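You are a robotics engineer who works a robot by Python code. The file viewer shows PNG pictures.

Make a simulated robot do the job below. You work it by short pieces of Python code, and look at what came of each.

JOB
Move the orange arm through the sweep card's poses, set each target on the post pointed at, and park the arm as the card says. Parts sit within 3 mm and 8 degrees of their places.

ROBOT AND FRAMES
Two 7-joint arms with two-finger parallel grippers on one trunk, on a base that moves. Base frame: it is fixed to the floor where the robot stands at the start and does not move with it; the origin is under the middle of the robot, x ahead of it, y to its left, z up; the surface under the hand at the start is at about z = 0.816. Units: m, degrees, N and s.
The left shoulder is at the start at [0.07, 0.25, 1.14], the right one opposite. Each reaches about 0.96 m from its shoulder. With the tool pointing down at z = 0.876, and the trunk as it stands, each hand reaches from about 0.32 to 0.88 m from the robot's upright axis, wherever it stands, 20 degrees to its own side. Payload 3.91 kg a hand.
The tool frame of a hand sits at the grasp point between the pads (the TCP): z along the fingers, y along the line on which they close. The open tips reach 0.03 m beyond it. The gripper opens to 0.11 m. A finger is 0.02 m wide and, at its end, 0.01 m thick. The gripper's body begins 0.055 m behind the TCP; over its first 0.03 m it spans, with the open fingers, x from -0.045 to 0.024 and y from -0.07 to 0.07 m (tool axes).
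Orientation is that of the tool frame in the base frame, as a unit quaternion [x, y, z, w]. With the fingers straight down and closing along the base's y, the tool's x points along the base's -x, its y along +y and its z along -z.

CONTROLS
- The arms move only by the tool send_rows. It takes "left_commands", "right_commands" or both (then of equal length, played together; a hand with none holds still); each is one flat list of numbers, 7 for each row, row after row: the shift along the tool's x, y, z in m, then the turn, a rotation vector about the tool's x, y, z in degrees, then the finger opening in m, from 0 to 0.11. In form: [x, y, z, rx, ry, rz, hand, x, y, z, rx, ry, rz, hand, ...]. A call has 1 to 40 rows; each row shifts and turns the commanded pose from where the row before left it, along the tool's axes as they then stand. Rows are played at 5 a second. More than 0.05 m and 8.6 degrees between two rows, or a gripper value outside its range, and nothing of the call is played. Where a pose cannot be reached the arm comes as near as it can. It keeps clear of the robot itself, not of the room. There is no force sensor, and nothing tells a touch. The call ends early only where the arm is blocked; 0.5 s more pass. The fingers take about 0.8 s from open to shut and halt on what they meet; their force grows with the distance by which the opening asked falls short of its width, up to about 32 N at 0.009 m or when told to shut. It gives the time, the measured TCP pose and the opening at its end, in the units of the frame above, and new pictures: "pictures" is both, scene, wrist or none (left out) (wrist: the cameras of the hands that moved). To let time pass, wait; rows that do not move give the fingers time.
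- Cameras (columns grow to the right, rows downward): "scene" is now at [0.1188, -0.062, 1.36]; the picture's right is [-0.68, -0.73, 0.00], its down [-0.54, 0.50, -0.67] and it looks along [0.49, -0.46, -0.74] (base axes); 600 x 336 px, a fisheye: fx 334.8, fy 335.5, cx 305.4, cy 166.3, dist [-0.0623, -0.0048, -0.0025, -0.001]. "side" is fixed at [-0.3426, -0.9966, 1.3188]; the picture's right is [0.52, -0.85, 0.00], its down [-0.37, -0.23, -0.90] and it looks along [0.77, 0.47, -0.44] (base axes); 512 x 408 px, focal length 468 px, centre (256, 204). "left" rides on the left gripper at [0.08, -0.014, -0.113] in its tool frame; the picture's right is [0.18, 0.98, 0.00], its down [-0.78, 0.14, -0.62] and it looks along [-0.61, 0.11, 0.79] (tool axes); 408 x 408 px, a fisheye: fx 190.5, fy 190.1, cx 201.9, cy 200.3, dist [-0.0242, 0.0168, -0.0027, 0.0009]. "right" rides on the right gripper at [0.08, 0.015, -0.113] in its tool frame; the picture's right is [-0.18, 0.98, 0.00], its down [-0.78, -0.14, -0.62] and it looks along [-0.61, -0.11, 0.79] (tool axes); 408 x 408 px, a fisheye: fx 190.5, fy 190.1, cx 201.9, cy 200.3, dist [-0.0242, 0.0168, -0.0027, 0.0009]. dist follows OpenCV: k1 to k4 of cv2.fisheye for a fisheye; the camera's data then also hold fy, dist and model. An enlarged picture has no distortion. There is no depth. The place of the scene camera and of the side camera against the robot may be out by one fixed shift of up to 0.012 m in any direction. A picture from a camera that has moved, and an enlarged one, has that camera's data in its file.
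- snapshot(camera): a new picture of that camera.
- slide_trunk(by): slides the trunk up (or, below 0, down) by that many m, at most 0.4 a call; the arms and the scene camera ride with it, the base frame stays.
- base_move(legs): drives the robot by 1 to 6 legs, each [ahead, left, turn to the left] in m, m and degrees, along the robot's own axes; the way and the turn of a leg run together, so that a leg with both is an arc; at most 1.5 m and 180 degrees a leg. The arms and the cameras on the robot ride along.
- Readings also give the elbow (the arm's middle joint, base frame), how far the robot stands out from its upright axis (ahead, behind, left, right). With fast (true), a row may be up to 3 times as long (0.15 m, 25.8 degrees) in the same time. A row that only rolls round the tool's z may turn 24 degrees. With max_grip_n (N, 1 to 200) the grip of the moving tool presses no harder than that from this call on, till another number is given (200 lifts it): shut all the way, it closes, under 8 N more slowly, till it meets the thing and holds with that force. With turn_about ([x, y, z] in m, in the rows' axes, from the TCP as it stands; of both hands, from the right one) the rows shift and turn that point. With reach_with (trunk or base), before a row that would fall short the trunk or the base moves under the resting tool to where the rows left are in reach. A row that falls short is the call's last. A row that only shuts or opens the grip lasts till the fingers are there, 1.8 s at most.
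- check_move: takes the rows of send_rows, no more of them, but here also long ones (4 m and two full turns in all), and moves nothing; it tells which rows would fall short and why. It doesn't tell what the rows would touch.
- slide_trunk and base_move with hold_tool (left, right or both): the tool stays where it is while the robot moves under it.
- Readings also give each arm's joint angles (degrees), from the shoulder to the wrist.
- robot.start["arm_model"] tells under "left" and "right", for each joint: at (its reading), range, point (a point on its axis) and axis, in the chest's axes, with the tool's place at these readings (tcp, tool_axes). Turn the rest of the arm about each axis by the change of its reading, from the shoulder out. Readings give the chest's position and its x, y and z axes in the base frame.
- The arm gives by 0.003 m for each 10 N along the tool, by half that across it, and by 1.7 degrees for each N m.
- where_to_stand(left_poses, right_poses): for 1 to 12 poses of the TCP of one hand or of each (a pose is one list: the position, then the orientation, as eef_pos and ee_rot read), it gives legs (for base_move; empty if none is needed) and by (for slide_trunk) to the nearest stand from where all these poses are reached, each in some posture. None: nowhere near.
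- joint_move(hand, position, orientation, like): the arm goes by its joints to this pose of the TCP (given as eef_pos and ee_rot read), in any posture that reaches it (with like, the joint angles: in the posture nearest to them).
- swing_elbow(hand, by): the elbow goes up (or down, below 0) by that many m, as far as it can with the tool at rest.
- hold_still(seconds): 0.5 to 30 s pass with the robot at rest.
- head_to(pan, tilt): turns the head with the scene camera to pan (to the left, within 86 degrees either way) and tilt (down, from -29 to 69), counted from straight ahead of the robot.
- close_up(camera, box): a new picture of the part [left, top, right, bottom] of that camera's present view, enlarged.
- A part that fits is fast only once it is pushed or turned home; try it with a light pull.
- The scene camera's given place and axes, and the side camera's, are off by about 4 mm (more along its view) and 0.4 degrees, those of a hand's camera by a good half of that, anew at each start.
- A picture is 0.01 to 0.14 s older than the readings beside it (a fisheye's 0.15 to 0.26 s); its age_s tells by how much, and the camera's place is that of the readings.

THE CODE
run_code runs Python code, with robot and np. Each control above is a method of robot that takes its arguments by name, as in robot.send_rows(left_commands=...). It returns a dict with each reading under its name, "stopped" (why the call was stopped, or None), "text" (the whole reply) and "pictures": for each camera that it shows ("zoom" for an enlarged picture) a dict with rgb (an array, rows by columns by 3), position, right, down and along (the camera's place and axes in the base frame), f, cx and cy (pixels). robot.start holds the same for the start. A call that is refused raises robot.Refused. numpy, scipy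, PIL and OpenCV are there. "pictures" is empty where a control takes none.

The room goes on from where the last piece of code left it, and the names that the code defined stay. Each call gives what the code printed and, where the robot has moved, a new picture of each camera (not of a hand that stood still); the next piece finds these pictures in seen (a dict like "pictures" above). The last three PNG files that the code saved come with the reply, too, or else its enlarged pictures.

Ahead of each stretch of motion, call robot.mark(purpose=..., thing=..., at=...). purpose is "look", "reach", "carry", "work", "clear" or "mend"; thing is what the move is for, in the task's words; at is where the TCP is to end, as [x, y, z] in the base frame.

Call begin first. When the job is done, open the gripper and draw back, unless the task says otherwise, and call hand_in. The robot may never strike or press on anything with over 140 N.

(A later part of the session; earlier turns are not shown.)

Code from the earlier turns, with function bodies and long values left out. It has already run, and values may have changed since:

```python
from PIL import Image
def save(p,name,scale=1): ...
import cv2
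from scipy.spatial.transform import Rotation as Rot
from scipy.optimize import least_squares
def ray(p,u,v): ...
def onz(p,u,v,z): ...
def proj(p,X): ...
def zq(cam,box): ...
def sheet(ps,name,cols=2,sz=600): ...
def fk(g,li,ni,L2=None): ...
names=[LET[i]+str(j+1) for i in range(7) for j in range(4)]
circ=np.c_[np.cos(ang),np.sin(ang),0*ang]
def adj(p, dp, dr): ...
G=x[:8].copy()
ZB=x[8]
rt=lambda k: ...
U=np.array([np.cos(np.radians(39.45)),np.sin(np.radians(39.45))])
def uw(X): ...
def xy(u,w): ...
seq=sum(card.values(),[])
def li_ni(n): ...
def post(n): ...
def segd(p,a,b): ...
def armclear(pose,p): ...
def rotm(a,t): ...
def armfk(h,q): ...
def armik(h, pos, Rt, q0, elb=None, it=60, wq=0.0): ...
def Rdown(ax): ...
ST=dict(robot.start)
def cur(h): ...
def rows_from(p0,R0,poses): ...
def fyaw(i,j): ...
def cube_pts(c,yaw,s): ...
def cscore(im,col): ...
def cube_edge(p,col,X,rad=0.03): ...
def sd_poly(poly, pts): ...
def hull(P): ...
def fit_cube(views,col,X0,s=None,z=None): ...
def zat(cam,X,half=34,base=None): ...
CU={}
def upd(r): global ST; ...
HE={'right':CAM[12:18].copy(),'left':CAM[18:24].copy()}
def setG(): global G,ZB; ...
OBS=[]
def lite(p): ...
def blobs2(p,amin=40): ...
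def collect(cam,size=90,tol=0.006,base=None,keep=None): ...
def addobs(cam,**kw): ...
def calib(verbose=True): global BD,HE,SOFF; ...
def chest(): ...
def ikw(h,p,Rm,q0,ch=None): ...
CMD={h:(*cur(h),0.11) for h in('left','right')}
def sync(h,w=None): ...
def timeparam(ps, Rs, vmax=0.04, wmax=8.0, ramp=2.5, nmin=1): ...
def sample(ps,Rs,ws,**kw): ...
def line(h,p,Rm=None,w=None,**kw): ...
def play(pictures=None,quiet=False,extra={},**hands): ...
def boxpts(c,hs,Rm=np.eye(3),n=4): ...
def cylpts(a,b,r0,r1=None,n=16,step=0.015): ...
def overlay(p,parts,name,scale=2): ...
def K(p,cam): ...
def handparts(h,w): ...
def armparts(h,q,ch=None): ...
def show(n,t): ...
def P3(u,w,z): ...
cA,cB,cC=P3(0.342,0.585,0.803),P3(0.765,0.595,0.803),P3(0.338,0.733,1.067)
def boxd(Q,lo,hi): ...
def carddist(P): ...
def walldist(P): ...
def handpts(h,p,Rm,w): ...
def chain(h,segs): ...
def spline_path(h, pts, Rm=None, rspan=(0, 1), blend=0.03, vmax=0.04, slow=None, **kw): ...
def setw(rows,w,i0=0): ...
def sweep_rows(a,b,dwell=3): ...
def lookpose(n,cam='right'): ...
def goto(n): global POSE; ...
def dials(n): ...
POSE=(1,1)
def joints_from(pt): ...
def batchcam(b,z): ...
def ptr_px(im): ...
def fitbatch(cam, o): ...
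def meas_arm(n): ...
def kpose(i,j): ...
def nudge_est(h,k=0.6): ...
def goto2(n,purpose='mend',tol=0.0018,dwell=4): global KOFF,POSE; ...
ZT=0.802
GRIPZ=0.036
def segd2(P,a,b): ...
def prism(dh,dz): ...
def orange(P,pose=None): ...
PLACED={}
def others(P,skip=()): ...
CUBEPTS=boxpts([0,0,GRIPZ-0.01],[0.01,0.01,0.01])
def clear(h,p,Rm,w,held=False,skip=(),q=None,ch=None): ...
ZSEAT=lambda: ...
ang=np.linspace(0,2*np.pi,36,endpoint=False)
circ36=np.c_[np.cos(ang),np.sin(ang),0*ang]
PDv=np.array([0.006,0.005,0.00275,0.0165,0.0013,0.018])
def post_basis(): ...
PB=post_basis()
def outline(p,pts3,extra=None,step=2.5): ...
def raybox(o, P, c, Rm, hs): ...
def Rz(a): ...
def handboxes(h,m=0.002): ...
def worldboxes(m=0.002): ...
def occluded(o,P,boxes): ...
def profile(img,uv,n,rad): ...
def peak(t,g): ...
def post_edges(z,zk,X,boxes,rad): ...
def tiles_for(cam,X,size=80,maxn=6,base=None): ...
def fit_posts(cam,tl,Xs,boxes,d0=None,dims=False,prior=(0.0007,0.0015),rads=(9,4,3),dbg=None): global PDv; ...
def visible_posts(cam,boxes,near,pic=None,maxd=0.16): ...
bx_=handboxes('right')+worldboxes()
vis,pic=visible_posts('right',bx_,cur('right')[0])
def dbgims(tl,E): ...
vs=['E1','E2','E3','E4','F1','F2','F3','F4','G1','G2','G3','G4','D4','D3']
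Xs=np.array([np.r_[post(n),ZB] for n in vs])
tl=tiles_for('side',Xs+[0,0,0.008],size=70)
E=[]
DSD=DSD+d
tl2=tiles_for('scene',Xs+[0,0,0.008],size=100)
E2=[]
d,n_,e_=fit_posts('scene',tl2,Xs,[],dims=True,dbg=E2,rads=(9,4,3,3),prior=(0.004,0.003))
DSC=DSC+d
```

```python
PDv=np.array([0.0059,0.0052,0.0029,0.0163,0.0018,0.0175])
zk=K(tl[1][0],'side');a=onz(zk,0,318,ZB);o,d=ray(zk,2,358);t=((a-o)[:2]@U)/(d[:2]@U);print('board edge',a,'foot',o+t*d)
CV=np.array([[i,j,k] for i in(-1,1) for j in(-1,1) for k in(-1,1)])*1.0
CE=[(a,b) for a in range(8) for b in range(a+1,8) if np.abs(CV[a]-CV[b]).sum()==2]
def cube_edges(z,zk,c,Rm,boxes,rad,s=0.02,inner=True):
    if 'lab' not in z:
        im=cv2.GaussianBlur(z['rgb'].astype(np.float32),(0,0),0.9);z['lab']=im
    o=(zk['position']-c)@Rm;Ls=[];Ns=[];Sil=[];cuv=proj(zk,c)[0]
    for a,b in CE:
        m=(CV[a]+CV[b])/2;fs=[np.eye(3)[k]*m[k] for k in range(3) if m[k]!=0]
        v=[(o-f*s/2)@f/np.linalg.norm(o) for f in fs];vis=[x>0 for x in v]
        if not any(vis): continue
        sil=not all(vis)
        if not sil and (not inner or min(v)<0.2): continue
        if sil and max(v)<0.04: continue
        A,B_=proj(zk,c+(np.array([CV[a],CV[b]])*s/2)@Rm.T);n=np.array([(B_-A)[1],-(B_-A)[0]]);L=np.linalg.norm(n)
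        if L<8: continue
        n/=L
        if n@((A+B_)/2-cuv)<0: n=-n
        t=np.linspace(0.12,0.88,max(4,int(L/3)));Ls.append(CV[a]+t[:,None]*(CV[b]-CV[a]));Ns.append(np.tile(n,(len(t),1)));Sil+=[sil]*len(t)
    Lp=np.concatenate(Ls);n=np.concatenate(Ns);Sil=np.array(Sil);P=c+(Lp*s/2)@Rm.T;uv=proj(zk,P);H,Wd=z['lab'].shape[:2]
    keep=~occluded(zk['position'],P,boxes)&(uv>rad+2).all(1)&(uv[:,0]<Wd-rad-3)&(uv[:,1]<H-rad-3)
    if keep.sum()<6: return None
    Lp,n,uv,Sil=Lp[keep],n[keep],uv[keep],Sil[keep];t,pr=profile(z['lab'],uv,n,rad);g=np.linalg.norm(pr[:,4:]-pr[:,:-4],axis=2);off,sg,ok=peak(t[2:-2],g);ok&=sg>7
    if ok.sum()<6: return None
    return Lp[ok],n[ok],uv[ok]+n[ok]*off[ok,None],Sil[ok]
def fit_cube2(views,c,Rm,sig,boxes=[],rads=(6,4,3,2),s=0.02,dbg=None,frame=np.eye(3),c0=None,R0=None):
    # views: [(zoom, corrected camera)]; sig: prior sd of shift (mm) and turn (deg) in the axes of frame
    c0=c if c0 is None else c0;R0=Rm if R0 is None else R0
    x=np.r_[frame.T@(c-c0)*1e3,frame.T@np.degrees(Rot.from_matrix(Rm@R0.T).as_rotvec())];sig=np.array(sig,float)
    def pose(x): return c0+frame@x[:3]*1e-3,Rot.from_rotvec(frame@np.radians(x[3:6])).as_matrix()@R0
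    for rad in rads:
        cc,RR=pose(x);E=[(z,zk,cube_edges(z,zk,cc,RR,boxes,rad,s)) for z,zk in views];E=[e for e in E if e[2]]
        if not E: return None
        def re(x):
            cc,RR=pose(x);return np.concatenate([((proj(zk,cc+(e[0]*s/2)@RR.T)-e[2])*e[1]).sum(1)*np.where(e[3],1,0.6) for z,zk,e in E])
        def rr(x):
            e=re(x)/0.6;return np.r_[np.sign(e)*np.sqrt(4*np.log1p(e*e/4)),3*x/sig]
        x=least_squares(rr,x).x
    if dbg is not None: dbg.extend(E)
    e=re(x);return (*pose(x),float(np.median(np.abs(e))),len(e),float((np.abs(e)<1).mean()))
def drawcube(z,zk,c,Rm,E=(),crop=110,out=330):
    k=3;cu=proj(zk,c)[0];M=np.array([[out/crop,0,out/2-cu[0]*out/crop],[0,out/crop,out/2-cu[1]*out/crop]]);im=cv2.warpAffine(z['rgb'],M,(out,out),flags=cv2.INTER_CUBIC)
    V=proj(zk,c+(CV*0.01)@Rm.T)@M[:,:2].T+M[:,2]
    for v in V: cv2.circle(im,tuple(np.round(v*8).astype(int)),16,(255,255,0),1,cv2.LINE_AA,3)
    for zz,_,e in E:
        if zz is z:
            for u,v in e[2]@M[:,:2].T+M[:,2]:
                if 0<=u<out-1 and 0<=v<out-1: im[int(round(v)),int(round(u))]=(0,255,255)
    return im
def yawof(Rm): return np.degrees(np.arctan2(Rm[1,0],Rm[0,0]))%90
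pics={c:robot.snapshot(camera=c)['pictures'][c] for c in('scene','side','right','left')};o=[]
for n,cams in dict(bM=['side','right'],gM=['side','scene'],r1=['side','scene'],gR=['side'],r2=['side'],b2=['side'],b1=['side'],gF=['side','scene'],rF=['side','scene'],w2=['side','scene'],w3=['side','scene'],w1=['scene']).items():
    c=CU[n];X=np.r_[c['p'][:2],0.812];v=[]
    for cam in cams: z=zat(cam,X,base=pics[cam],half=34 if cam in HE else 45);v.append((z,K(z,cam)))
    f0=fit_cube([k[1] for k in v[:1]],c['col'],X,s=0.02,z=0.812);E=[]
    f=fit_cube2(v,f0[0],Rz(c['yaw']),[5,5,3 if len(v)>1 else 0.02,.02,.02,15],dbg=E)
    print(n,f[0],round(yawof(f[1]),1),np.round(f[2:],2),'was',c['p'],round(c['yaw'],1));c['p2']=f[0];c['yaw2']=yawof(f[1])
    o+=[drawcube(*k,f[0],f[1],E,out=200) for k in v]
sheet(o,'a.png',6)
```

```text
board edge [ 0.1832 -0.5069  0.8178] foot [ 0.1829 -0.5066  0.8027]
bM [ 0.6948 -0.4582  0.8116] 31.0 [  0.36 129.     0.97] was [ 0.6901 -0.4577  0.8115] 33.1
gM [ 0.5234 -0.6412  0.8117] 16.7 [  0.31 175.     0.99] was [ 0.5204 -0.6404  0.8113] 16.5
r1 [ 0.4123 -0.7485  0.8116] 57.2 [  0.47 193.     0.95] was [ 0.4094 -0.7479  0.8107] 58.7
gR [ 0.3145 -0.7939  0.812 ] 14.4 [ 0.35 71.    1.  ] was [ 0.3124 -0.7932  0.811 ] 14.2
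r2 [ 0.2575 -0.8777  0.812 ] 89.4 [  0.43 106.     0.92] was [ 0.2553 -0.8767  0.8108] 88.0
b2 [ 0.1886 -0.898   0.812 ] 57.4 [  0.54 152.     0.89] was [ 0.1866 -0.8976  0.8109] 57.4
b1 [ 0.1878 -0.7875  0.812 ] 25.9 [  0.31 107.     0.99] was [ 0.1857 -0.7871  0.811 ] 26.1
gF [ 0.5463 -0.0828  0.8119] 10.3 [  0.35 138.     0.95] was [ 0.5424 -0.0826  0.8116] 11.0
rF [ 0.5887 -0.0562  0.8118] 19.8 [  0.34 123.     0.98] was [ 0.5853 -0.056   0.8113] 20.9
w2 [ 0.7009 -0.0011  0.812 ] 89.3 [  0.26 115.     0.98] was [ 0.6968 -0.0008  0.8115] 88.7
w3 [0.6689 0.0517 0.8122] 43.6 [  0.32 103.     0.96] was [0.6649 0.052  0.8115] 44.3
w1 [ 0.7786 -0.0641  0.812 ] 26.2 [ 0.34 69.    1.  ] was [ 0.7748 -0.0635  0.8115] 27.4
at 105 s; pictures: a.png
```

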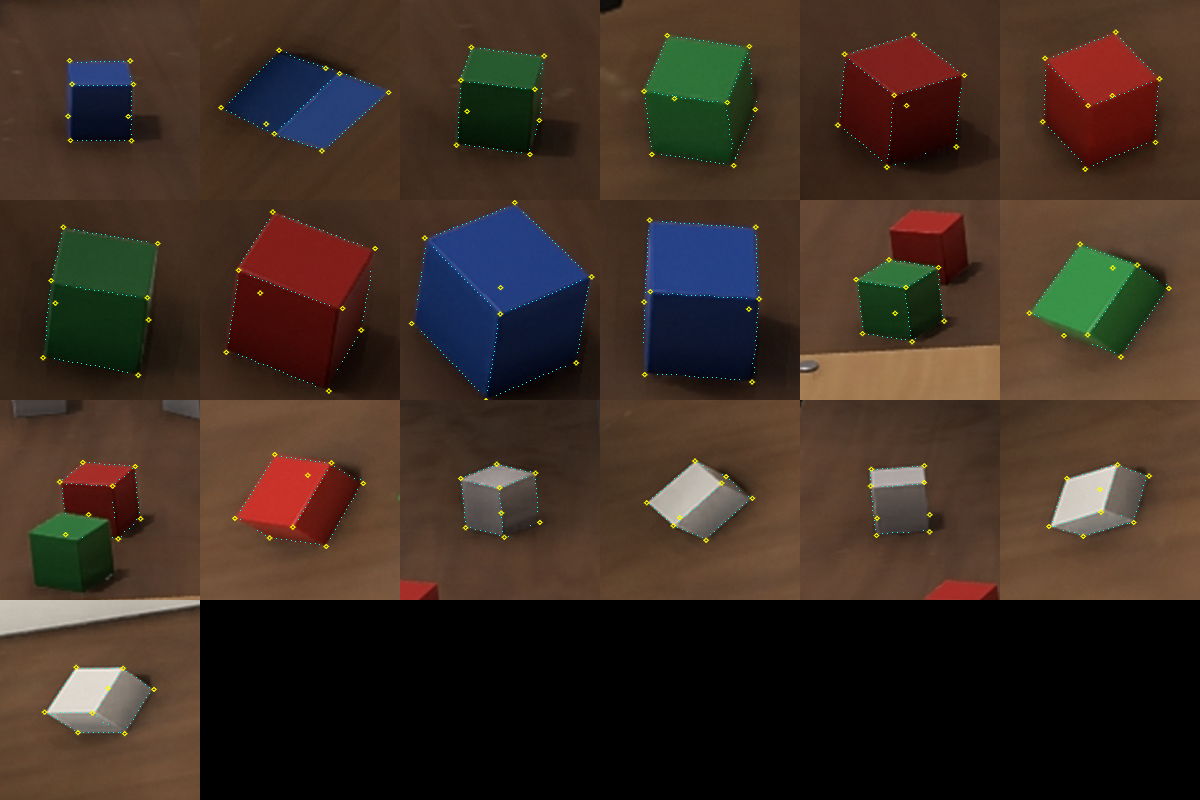

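```python
for n,c in CU.items():
    if 'p2' in c: c['p']=c['p2'];c['yaw']=c['yaw2']
    else: c['p']=c['p']+[0.0045,-0.0005,0.0008]
cA=cA+[0.002,-0.0007,0];ZT=0.8018
def Rlean(a,lean=0,side=0): return Rdown(a)@rotm([0,1,0],-np.radians(lean))@rotm([1,0,0],np.radians(side))
def grasp_pose(cc,a,lean=0):
    Rm=Rlean(a,lean);return np.array(cc)-Rm[:,2]*(GRIPZ-0.01),Rm
def audit(h,rows,held=False,skip=(),verbose=True,ch=None,q=None,lagw=2):
    q=np.array(ST[h+'_joint angles']) if q is None else q;out=[];ws=[CMD[h][2]]*lagw+[r[2] for r in rows];emax=0;Q=[]
    for i,(p,Rm,w) in enumerate(rows):
        q,e,el=ikw(h,p,Rm,q,ch);emax=max(emax,e);Q.append(q)
        out.append(clear(h,p,Rm,0.02 if held else max(max(ws[i:i+lagw+1]),0.02),held,skip,q,ch))
    m={k:(round(min(o[k] for o in out)*1e3),int(np.argmin([o[k] for o in out]))) for k in out[0]}
    if verbose: print('audit',len(rows),'rows; min mm (row):',m,'ik',round(emax,4),'q end',q.round(0))
    return m,emax
def check(h,rows):
    t=robot.check_move(**{h+'_commands':rows_from(CMD[h][0],CMD[h][1],rows[:40])})['text'];print(t);return t
def transit(h,p1,R1,zt,via=(),v0=0.012,v1=0.010,blend=0.035,rspan=(0.12,0.85),r0=0.008,r1=0.008,vmax=0.045,long=False):
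    p0=CMD[h][0];pts=[np.r_[p0[:2],max(zt,p0[2]+0.002)]]+[np.array(v) for v in via]+[np.r_[p1[:2],max(zt,p1[2]+0.002)],p1]
    return spline_path(h,pts,R1,rspan=rspan,blend=blend,vmax=vmax,slow=[(p0,r0,v0),(p1,r1,v1)],ramp=1.5,long=long)
sync('right',0.0)
pg,Rg=grasp_pose(CU['bM']['p'],CU['bM']['yaw']+90)
p0,R0,_=CMD['right']
rel=[(p0,R0,0.036)]*2
rows=rel+setw(transit('right',pg,Rg,0.965,via=[[0.60,-0.40,0.965]],blend=[0.02,0.06,0.06]),0.036)
audit('right',rows,skip=('bM',));check('right',rows);print([round(r[0][2],3) for r in rows])
```

```text
audit 19 rows; min mm (row): {'card': (41, 11), 'wall': (57, 18), 'orange': (5, 0), 'things': (189, 18)} ik 0.0002 q end [  75.   16.  -90.   39.  -96.   77. -117.]
every row is in reach
[np.float64(0.916), np.float64(0.916), np.float64(0.921), np.float64(0.934), np.float64(0.953), np.float64(0.965), np.float64(0.965), np.float64(0.965), np.float64(0.965), np.float64(0.965), np.float64(0.965), np.float64(0.965), np.float64(0.956), np.float64(0.922), np.float64(0.888), np.float64(0.866), np.float64(0.852), np.float64(0.842), np.float64(0.838)]
at 105 s; pictures: scene, side
```

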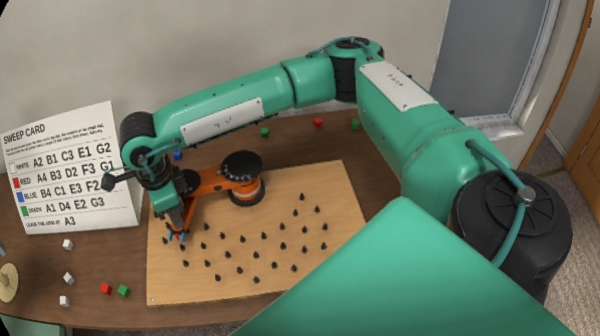

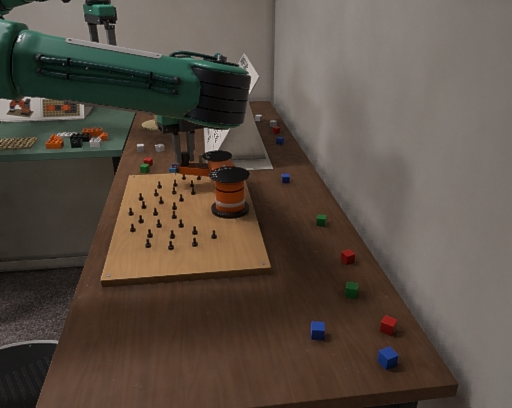

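```python
CMD['right']=(CMD['right'][0],kpose(1,1)[1],0.0)
p0,R0,_=CMD['right']
robot.mark(purpose='clear',thing='knob of the orange arm',at=[float(v) for v in p0])
play(right=[(p0,R0,0.036)],quiet=True)
robot.mark(purpose='reach',thing='blue target',at=[float(v) for v in pg])
ph=pg+[0,0,0.03]
play(right=setw(transit('right',ph,Rg,0.965,via=[[0.60,-0.40,0.965]],blend=[0.02,0.06,0.06],v1=0.014,r1=0),0.036))
def see_cube(h,n,sigz=0.3):
    c=CU[n];z=zat(h,c['p'],half=38);zk=K(z,h);E=[]
    f=fit_cube2([(z,zk)],c['p'],Rz(c['yaw']),[5,5,sigz,.02,.02,15],boxes=handboxes(h),rads=(14,7,4,2),dbg=E)
    print(n,'seen',f[0],'d mm',((f[0]-c['p'])*1e3).round(1),'yaw',round(yawof(f[1]),1),'was',round(c['yaw'],1),np.round(f[2:],2))
    return f,drawcube(z,zk,f[0],f[1],E,crop=260,out=520)
f,im=see_cube('right','bM',3);Image.fromarray(im).save('a.png')
```

```text
right 15 rows; t 109.4 pos [ 0.6946 -0.4608  0.8682] err mm [-0.2 -2.6  0.6] rot err [0.06 0.1  0.08] w 0.0363 q [  78.   19.  -89.   46.  -96.   80. -115.]
Traceback (most recent call last):
  File "code42", line 14, in <module>
    f,im=see_cube('right','bM',3);Image.fromarray(im).save('a.png')
         ~~~~~~~~^^^^^^^^^^^^^^^^
  File "code42", line 12, in see_cube
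    print(n,'seen',f[0],'d mm',((f[0]-c['p'])*1e3).round(1),'yaw',round(yawof(f[1]),1),'was',round(c['yaw'],1),np.round(f[2:],2))
                   ~^^^
TypeError: 'NoneType' object is not subscriptable
at 110 s; pictures: scene, right, side, 482_zoom.png
```

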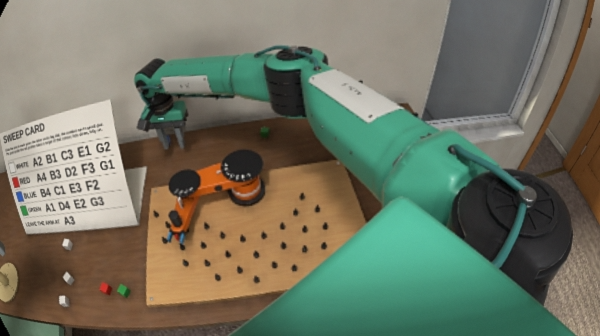

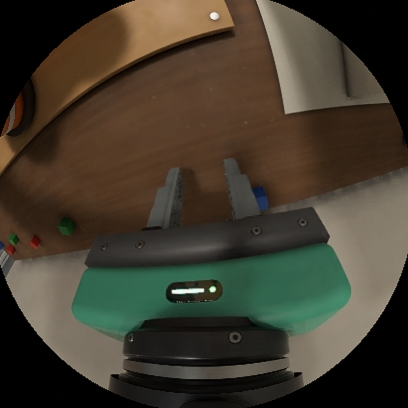

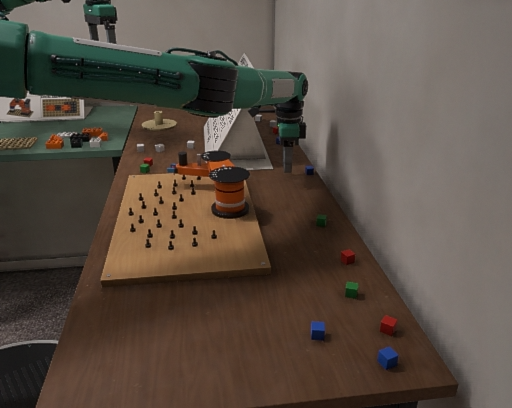

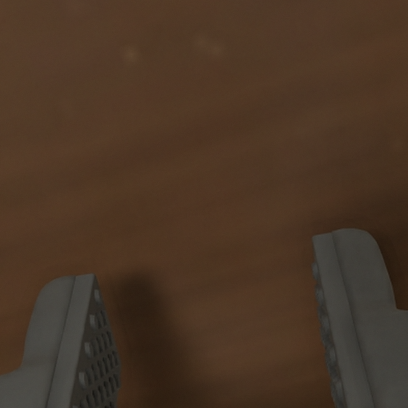

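```python
print({k:ST[k] for k in ['time_s','chest position','chest axes','trunk travel left (down, up)','right_elbow','right_joint angles','robot x, y, heading','stopped']})
z1=zq('side',[270,140,345,200]);z2=zq('right',[225,165,300,235]);z3=zq('scene',[120,90,220,190])
X=onz(K(seen['side'],'side'),309,171,0.812);print(X,uw(X),uw(CU['bM']['p']))
f=fit_cube([K(z1,'side')],'blue',X,s=0.02,z=0.812);print(f,uw(f[0]))
sheet([z1,z2,z3],'a.png',2)
```

```text
{'time_s': 109.4, 'chest position': [0.0391, 0.0129, 1.209], 'chest axes': [[0.9387, -0.3448, -0.0045], [0.3448, 0.9387, -0.0007], [0.0045, -0.0009, 1.0]], 'trunk travel left (down, up)': [-0.645, 0.295], 'right_elbow': [0.3276, -0.4798, 1.1318], 'right_joint angles': [78.0, 19.3, -89.3, 45.5, -96.0, 79.6, -114.6], 'robot x, y, heading': [0.032, 0.0163, -20.1], 'stopped': None}
[ 0.7754 -0.4889  0.812 ] [0.2881 0.8702] [0.2454 0.7953]
(array([ 0.7795, -0.4882,  0.812 ]), np.float64(36.347617737237144), 0.02, 0.4507269694233807) [0.2917 0.8722]
at 110 s; pictures: a.png
```

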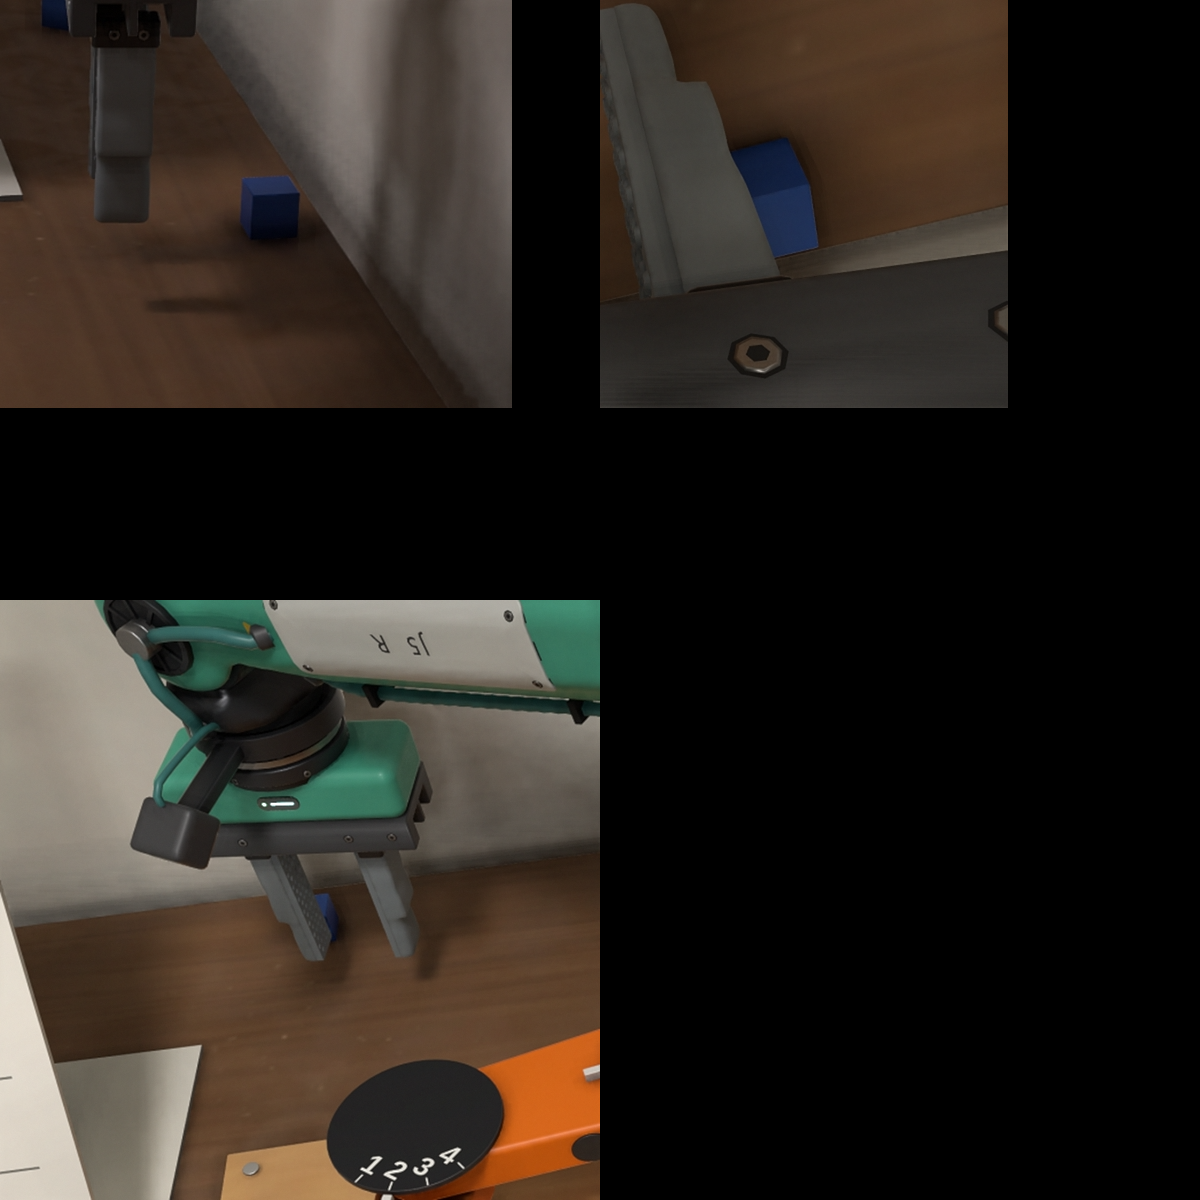

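```python
keep=CMD['right'];CMD['right']=(p0,R0,0.036)
rr=transit('right',ph,Rg,0.965,via=[[0.60,-0.40,0.965]],blend=[0.02,0.06,0.06],v1=0.014,r1=0);CMD['right']=keep
q=np.array([77,34,-90,106,-102,86,-6.])
for p,Rm,w in rr:
    q,e,el=ikw('right',p,Rm,q);print(p,round(np.degrees(np.arctan2(Rm[1,0],Rm[0,0]))),q.round(0))
print(open('printed.txt').read()[-300:])
v=[(z1,K(z1,'side')),(z2,K(z2,'right'))];E=[]
f=fit_cube2(v,f[0],Rz(f[1]),[5,5,3,.02,.02,15],boxes=handboxes('right'),dbg=E);print(f[0],yawof(f[1]),f[2:],uw(f[0]))
sheet([drawcube(*k,f[0],f[1],E,crop=160,out=480) for k in v],'a.png')
```

```text
[ 0.5001 -0.2723  0.9206] 59 [  78.   34.  -90.  106. -102.   86.   -7.]
[ 0.5001 -0.2723  0.934 ] 59 [  79.   34.  -89.  107. -100.   88.   -7.]
[ 0.501  -0.2735  0.9543] 59 [ 80.  34. -88. 107. -99.  89.  -7.]
[ 0.5163 -0.293   0.965 ] 62 [ 82.  35. -87. 104. -97.  89. -13.]
[ 0.5385 -0.3214  0.965 ] 69 [ 82.  35. -87.  99. -97.  89. -26.]
[ 0.5588 -0.3474  0.965 ] 77 [ 83.  35. -87.  94. -96.  89. -38.]
[ 0.5777 -0.3703  0.965 ] 84 [ 83.  35. -88.  89. -96.  88. -51.]
[ 0.5975 -0.3907  0.965 ] 92 [ 83.  34. -88.  83. -95.  88. -63.]
[ 0.6193 -0.4095  0.965 ] 100 [ 84.  32. -88.  77. -95.  88. -75.]
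[ 0.6445 -0.4272  0.965 ] 107 [ 84.  29. -88.  69. -95.  87. -88.]
[ 0.6742 -0.4455  0.9579] 115 [  84.   25.  -88.   58.  -94.   87. -102.]
[ 0.6933 -0.4573  0.924 ] 121 [  82.   21.  -88.   49.  -95.   84. -113.]
[ 0.6948 -0.4582  0.8937] 121 [  80.   20.  -89.   46.  -95.   81. -114.]
[ 0.6948 -0.4582  0.8739] 121 [  78.   19.  -89.   45.  -96.   80. -115.]
[ 0.6948 -0.4582  0.8676] 121 [  78.   19.  -89.   44.  -96.   79. -115.]

[ 0.7796 -0.4882  0.8119] 37.9319320506482 (0.23474473117896488, 100, 1.0) [0.2918 0.8723]
at 110 s; pictures: a.png
```

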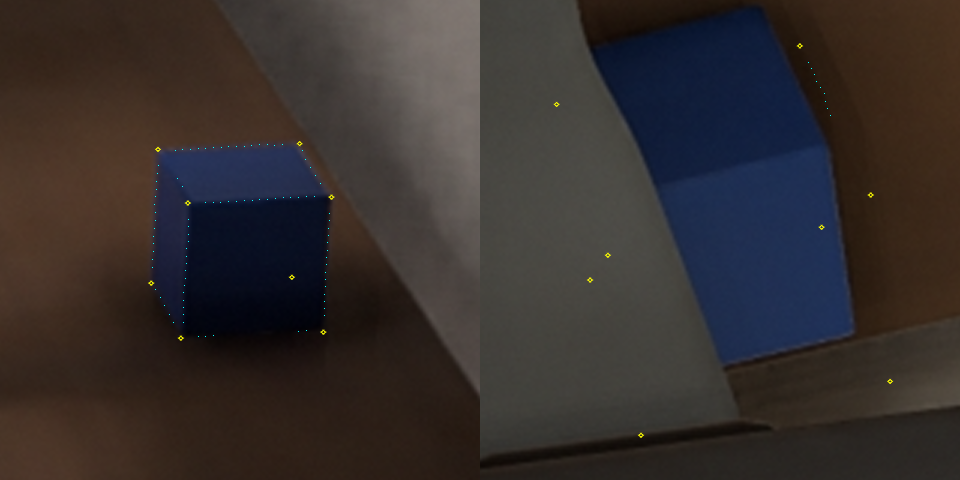

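```python
z1=zq('side',[270,140,345,200]);z2=zq('right',[222,165,297,235])
v=[(z1,K(z1,'side')),(z2,K(z2,'right'))]
k2=v[1][1];print(lite(z2))
ct=cube_edge(k2,'blue',f[0]);print(ct.min(0),ct.max(0))
save(z2,'b.png',2)
out=[]
for dx in (0,):
    f2=fit_cube2(v[1:],f[0]+[-0.004,0.003,0],Rz(37),[8,8,0.02,.02,.02,5],boxes=handboxes('right',0.0005),rads=(20,12,7,4,2),dbg=(E:=[]));print(f2[0],yawof(f2[1]),f2[2:],uw(f2[0]))
    f3=fit_cube2(v,f2[0],f2[1],[8,8,5,.02,.02,5],boxes=handboxes('right',0.0005),rads=(10,7,4,2),dbg=(E:=[]));print(f3[0],yawof(f3[1]),f3[2:],uw(f3[0]))
sheet([drawcube(*k,f3[0],f3[1],E,crop=160,out=480) for k in v],'a.png')
```

```text
{'position': array([ 0.6667, -0.384 ,  0.9798]), 'right': array([ 0.9344,  0.3561, -0.0011]), 'down': array([ 0.2812, -0.7361,  0.6157]), 'along': array([ 0.2185, -0.5757, -0.788 ]), 'f': 906.0, 'cx': -96.1, 'cy': 205.7, 'age_s': 0.155}
[147. 137.] [234. 257.]
[ 0.7742 -0.4852  0.8119] 39.57645563596363 (0.10707915139038941, 77, 0.987012987012987) [0.2895 0.8666]
[ 0.7735 -0.4846  0.8129] 39.67581343470956 (0.1371608933896981, 103, 1.0) [0.2893 0.8657]
at 110 s; pictures: b.png, a.png
```

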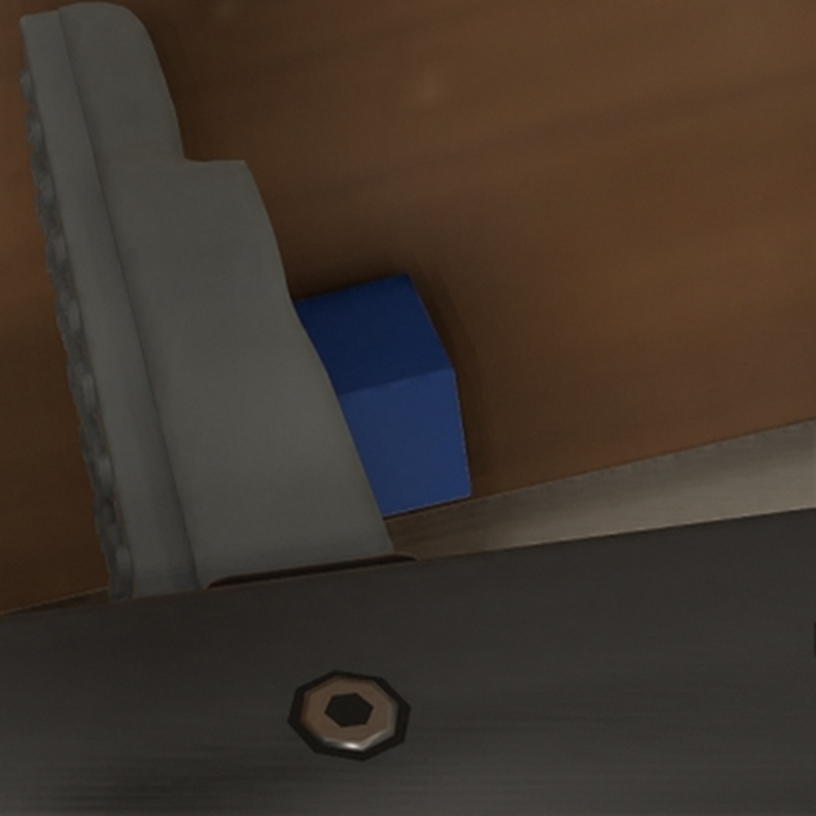

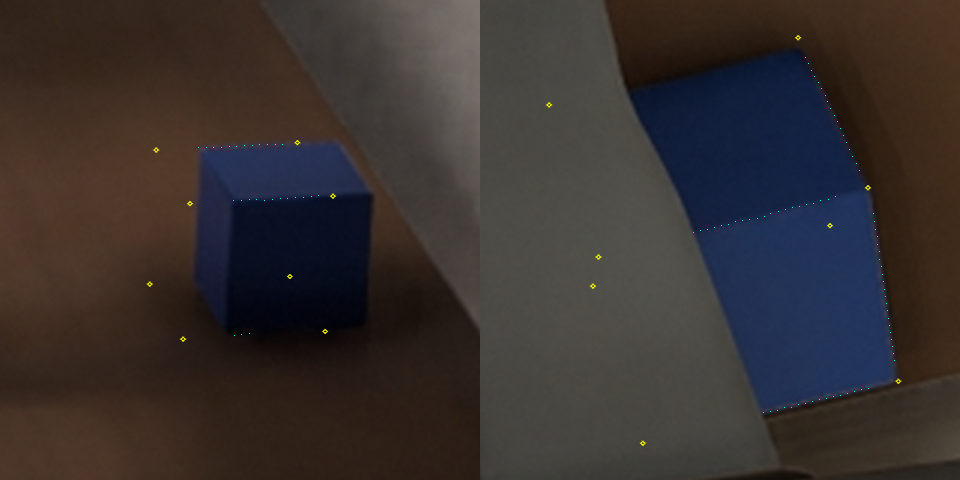

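```python
p,Rm=cur('right');parts=[P@Rm.T+p for k,P in handparts('right',ST['right_width']).items()]
z=zq('side',[255,110,340,180]);a=overlay(K(z,'side'),parts,'a.png')
vs=['E1','E2','E3','E4','F1','F2','F3','F4','G1','G2','G3','G4','D4','D3','C1','A1']
Xs=np.array([np.r_[post(n),ZB] for n in vs]);tl2=tiles_for('scene',Xs+[0,0,0.008],size=100)
print('scene drift',fit_posts('scene',tl2,Xs,worldboxes(),prior=(0.004,0.003)))
zr=zq('right',[180,0,300,120]);zrk=K(zr,'right');print('card foot',uw(onz(K(seen['right'],'right'),284.5,113.5,0.804)),'was 0.338,0.7765')
save(zr,'b.png',2)
zs=zq('right',[30,190,110,260]);save(zs,'c.png',2)
c=CU['gM'];f0=fit_cube([K(zs,'right')],'green',c['p'],s=0.02,z=0.8118);print('gM from hand',f0,c['p'])
```

```text
scene drift (array([ 0.0004, -0.0004, -0.0002, -0.0005, -0.0002, -0.0001]), 16, 0.0865071392849914)
card foot [0.3375 0.7755] was 0.338,0.7765
gM from hand (array([ 0.524 , -0.6402,  0.8118]), np.float64(15.452701861263357), 0.02, 0.47743401898356713) [ 0.5234 -0.6412  0.8117]
at 110 s; pictures: a.png, b.png, c.png
```

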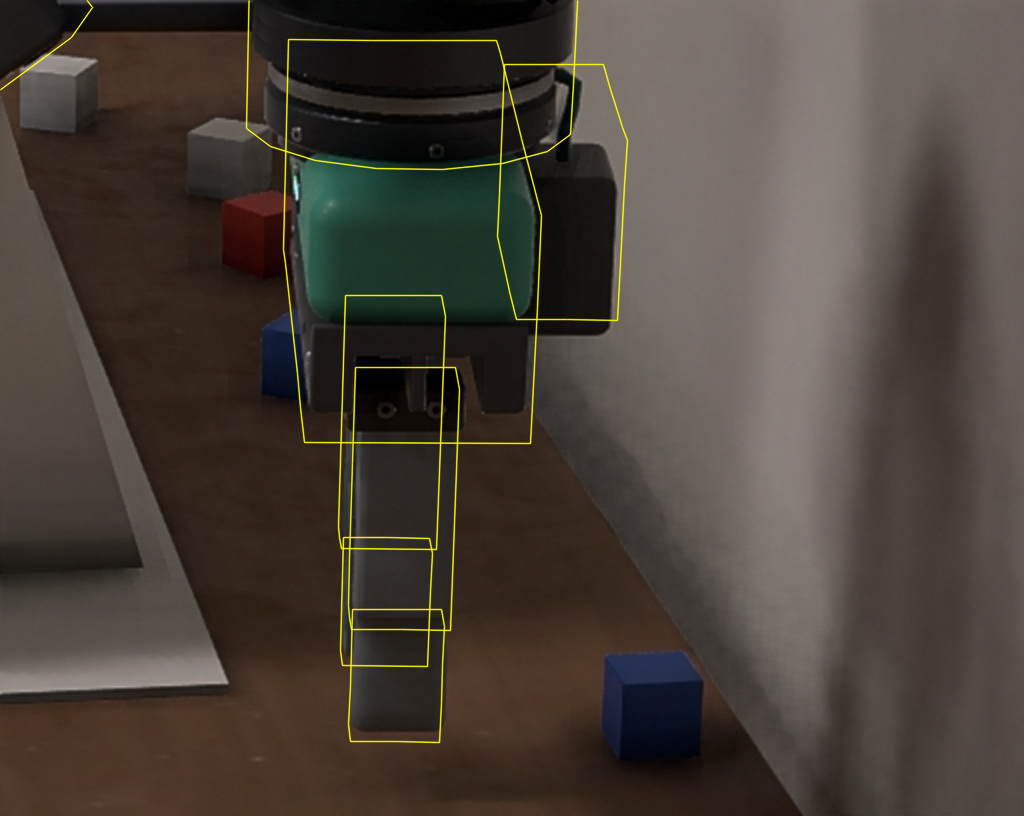

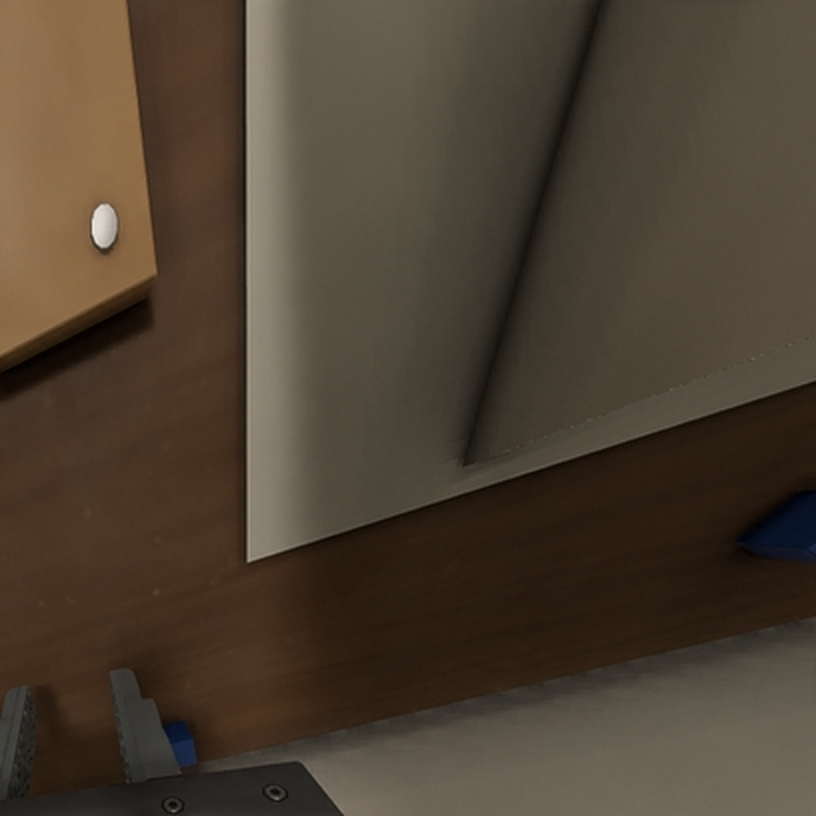

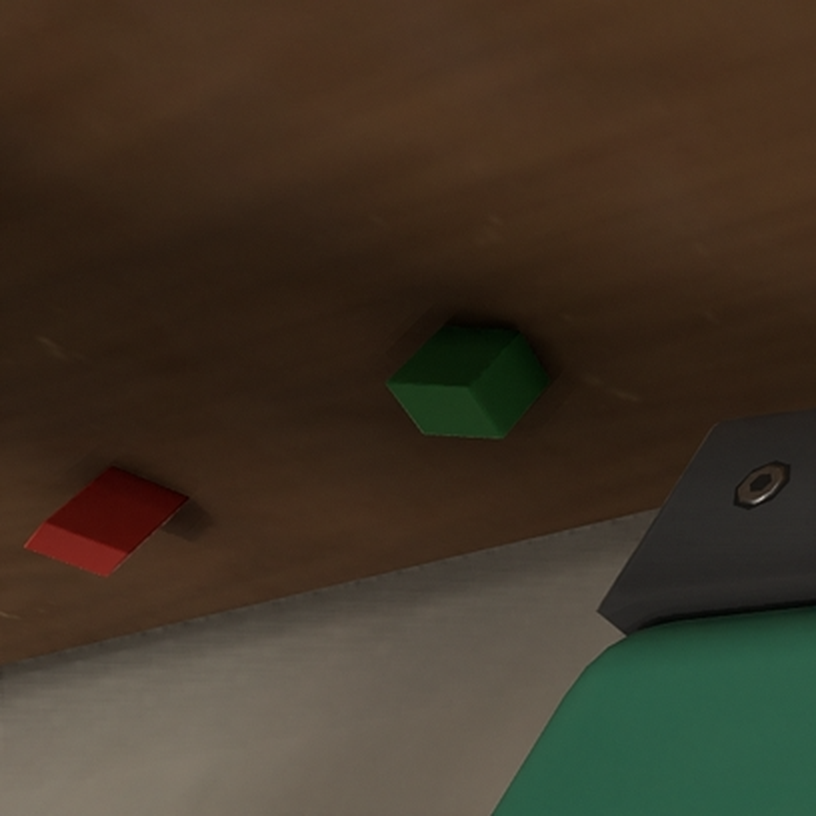

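```python
r=upd(robot.hold_still(seconds=0.5));print(r['time_s'],r['right_eef_pos'])
z1=zq('side',[270,140,345,200]);z2=zq('right',[222,165,297,235]);v=[(z1,K(z1,'side')),(z2,K(z2,'right'))]
f1=fit_cube([v[0][1]],'blue',f[0],s=0.02,z=0.8118);print(f1,uw(f1[0]),z1['age_s'],z2['age_s'])
f3=fit_cube2(v,f1[0],Rz(f1[1]),[8,8,5,.02,.02,5],boxes=handboxes('right',0.0005),rads=(10,7,4,2),dbg=(E:=[]));print(f3[0],yawof(f3[1]),f3[2:],uw(f3[0]))
sheet([drawcube(*k,f3[0],f3[1],E,crop=160,out=480) for k in v],'a.png')
```

```text
110.2 [0.6943, -0.4609, 0.868]
(array([ 0.785 , -0.4896,  0.8118]), np.float64(36.99681102855551), 0.02, 0.42406122714031064) [0.2951 0.8768] 0.079 0.164
[ 0.7852 -0.4895  0.8116] 38.37188395385418 (0.19217204719550102, 152, 0.9802631578947368) [0.2953 0.8769]
at 110 s; pictures: scene, side, a.png
```

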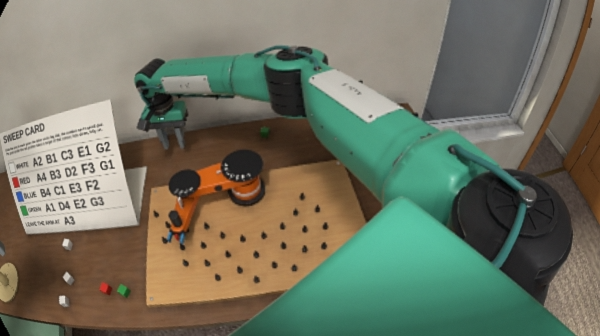

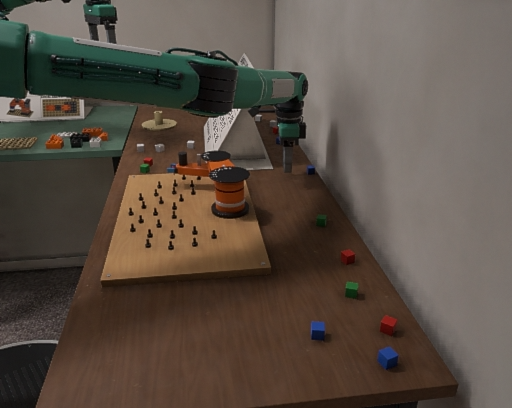

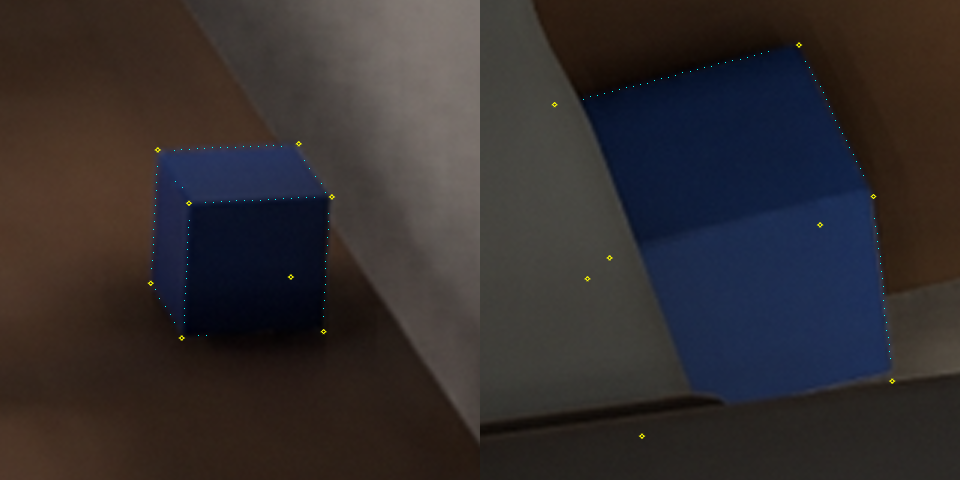

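```python
CU['bM'].update(p=np.r_[f3[0][:2],0.8118],yaw=yawof(f3[1]))
print('table edge',[uw(onz(K(zr,'right'),u/2,v/2,ZT)) for u,v in [(400,722),(600,672),(800,622)]])
c,Rc=chest()
for dz in (0,-0.07,-0.12):
    for lean in (12,18,24,30):
        p,Rm=grasp_pose(CU['bM']['p']+[0,0,0.0015],CU['bM']['yaw']+90,lean);ch=(c+[0,0,dz],Rc)
        q,e,el=ikw('right',p,Rm,ST['right_joint angles'],ch)
        print(dz,lean,q.round(0),round(e,4),{k:round(v*1e3) for k,v in clear('right',p,Rm,0.036,skip=('bM',),q=q,ch=ch).items()})
```

```text
table edge [array([0.4285, 0.9031]), array([0.5282, 0.9008]), array([0.6103, 0.8989])]
0 12 [  77.    6.  -94.   20.  -99.   67. -131.] 0.0234 {'card': 45, 'wall': 8, 'orange': 120, 'things': 225}
0 18 [  76.    1.  -94.   14. -103.   63. -131.] 0.0286 {'card': 36, 'wall': 19, 'orange': 112, 'things': 225}
0 24 [  76.    5.  -95.   23. -110.   60. -122.] 0.0002 {'card': 25, 'wall': 22, 'orange': 106, 'things': 197}
0 30 [  76.    8.  -99.   32. -117.   58. -111.] 0.0001 {'card': 17, 'wall': 22, 'orange': 97, 'things': 195}
-0.07 12 [  82.    5.  -92.   19.  -99.   73. -132.] 0.0093 {'card': 50, 'wall': 8, 'orange': 107, 'things': 225}
-0.07 18 [  81.    6.  -92.   23. -105.   69. -128.] 0.0001 {'card': 39, 'wall': 19, 'orange': 102, 'things': 225}
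-0.07 24 [  82.   10.  -95.   34. -110.   67. -118.] 0.0 {'card': 25, 'wall': 22, 'orange': 98, 'things': 197}
-0.07 30 [  82.   13.  -99.   42. -116.   64. -110.] 0.0 {'card': 17, 'wall': 22, 'orange': 90, 'things': 195}
-0.12 12 [  85.   -3.  -89.    3.  -99.   76. -141.] 0.0027 {'card': 51, 'wall': 8, 'orange': 91, 'things': 225}
-0.12 18 [  85.    8.  -92.   28. -104.   73. -126.] 0.0001 {'card': 39, 'wall': 19, 'orange': 90, 'things': 225}
-0.12 24 [  85.   12.  -95.   38. -109.   71. -117.] 0.0 {'card': 25, 'wall': 22, 'orange': 86, 'things': 197}
-0.12 30 [  86.   14.  -98.   45. -115.   68. -110.] 0.0 {'card': 17, 'wall': 22, 'orange': 82, 'things': 195}
at 110 s; pictures: none, as the robot has not moved
```

```python
pg,Rg=grasp_pose(CU['bM']['p']+[0,0,0.001],CU['bM']['yaw']+90,22)
robot.mark(purpose='reach',thing='blue target',at=[float(v) for v in pg])
r=upd(robot.slide_trunk(by=-0.07,hold_tool='right'));print(r['right_eef_pos'],r['right_ee_rot'],r['chest position'],r['right_joint angles']);sync('left');sync('right',0.036)
ph=pg-Rg[:,2]*0.03
rows=line('right',ph,Rg,vmax=0.02,wmax=5,ramp=2);audit('right',rows,skip=('bM',));check('right',rows)
play(right=rows)
f,im=see_cube('right','bM');Image.fromarray(im).save('a.png')
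```

```text
[0.6943, -0.4608, 0.867] [0.492, 0.871, 0.0, -0.001] [0.0382, 0.0128, 1.1396] [83.1, 21.5, -88.7, 50.3, -94.3, 84.8, -112.4]
audit 7 rows; min mm (row): {'card': (11, 6), 'wall': (33, 6), 'orange': (107, 0), 'things': (196, 0)} ik 0.0001 q end [  84.   12.  -95.   38. -108.   70. -117.]
every row is in reach
right 7 rows; t 113.9 pos [ 0.7713 -0.4734  0.8671] err mm [-0.9 -0.3  2.4] rot err [-0.25 -0.05 -0.11] w 0.0363 q [  84.   13.  -96.   40. -109.   71. -116.]
bM seen [ 0.785  -0.4894  0.8118] d mm [-0.2  0.1  0. ] yaw 38.2 was 38.4 [ 0.15 89.    0.97]
at 114 s; pictures: scene, right, left, side, a.png
```

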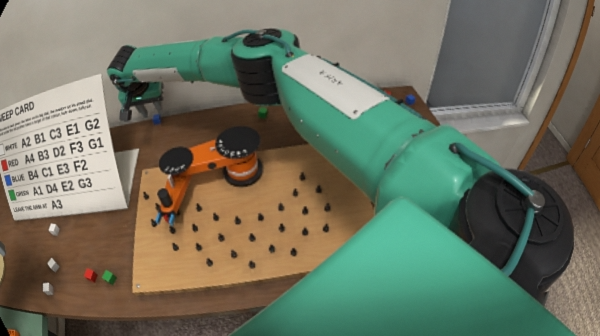

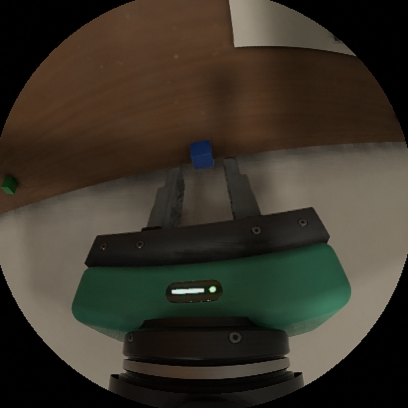

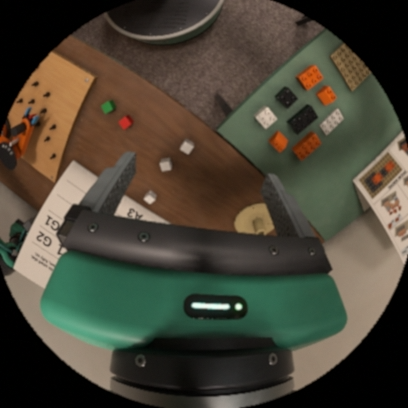

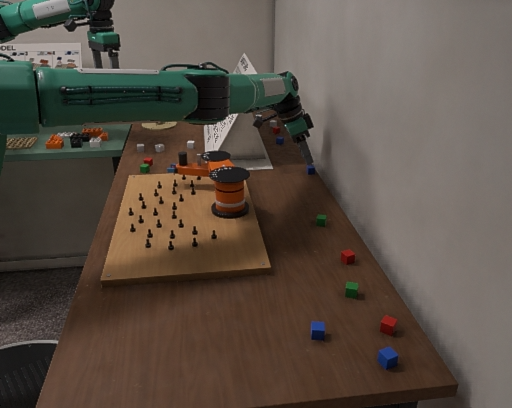

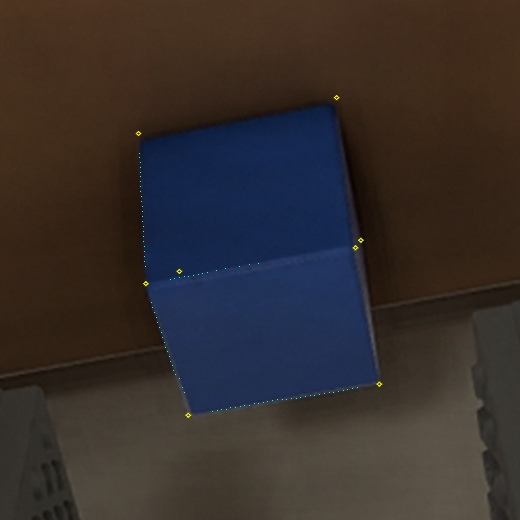

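```python
nudge_est('right',0.8)
rows=line('right',pg,Rg,vmax=0.011,ramp=1.5);audit('right',rows,skip=('bM',))
play(right=rows+[(pg,Rg,0.0)],extra=dict(max_grip_n=22))
HELD={}
def meas_grip(h,n,guess=None):
    p,Rm=cur(h);c=CU[n];cc=p+Rm[:,2]*(GRIPZ-0.01);cc=cc+Rm[:,2]*(ZT+0.01-cc[2])/Rm[2,2]
    a=np.degrees(np.arctan2(Rm[1,1],Rm[0,1]))+90;z=zat(h,cc,half=36);zk=K(z,h);E=[]
    f=fit_cube2([(z,zk)],cc,Rz(a),[4,1.5,0.03,.02,.02,1],boxes=handboxes(h,-0.0008),rads=(14,7,4,2),dbg=E,frame=Rz(a))
    ct=Rm.T@(f[0]-p);HELD[h]=dict(n=n,c=ct,R=Rm.T@f[1]);print(n,'in hand mm',(ct*1e3).round(1),np.round(f[2:],2),'width',ST[h+'_width'])
    return drawcube(z,zk,f[0],f[1],E,crop=260,out=520)
Image.fromarray(meas_grip('right','bM')).save('a.png');save(zq('side',[275,135,345,190]),'b.png',2)
```

```text
audit 5 rows; min mm (row): {'card': (13, 0), 'wall': (22, 4), 'orange': (100, 4), 'things': (197, 4)} ik 0.0002 q end [  82.    9.  -95.   30. -108.   67. -121.]
right 6 rows; t 116.8 pos [ 0.7797 -0.482   0.8359] err mm [ 0.5 -0.1 -1. ] rot err [-0.03 -0.16 -0.18] w 0.0187 q [  82.   10.  -95.   33. -108.   67. -120.]
bM in hand mm [-0.2  0.4 26.1] [  0.39 156.     0.95] width 0.0187
at 117 s; pictures: scene, right, side, a.png, b.png
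```

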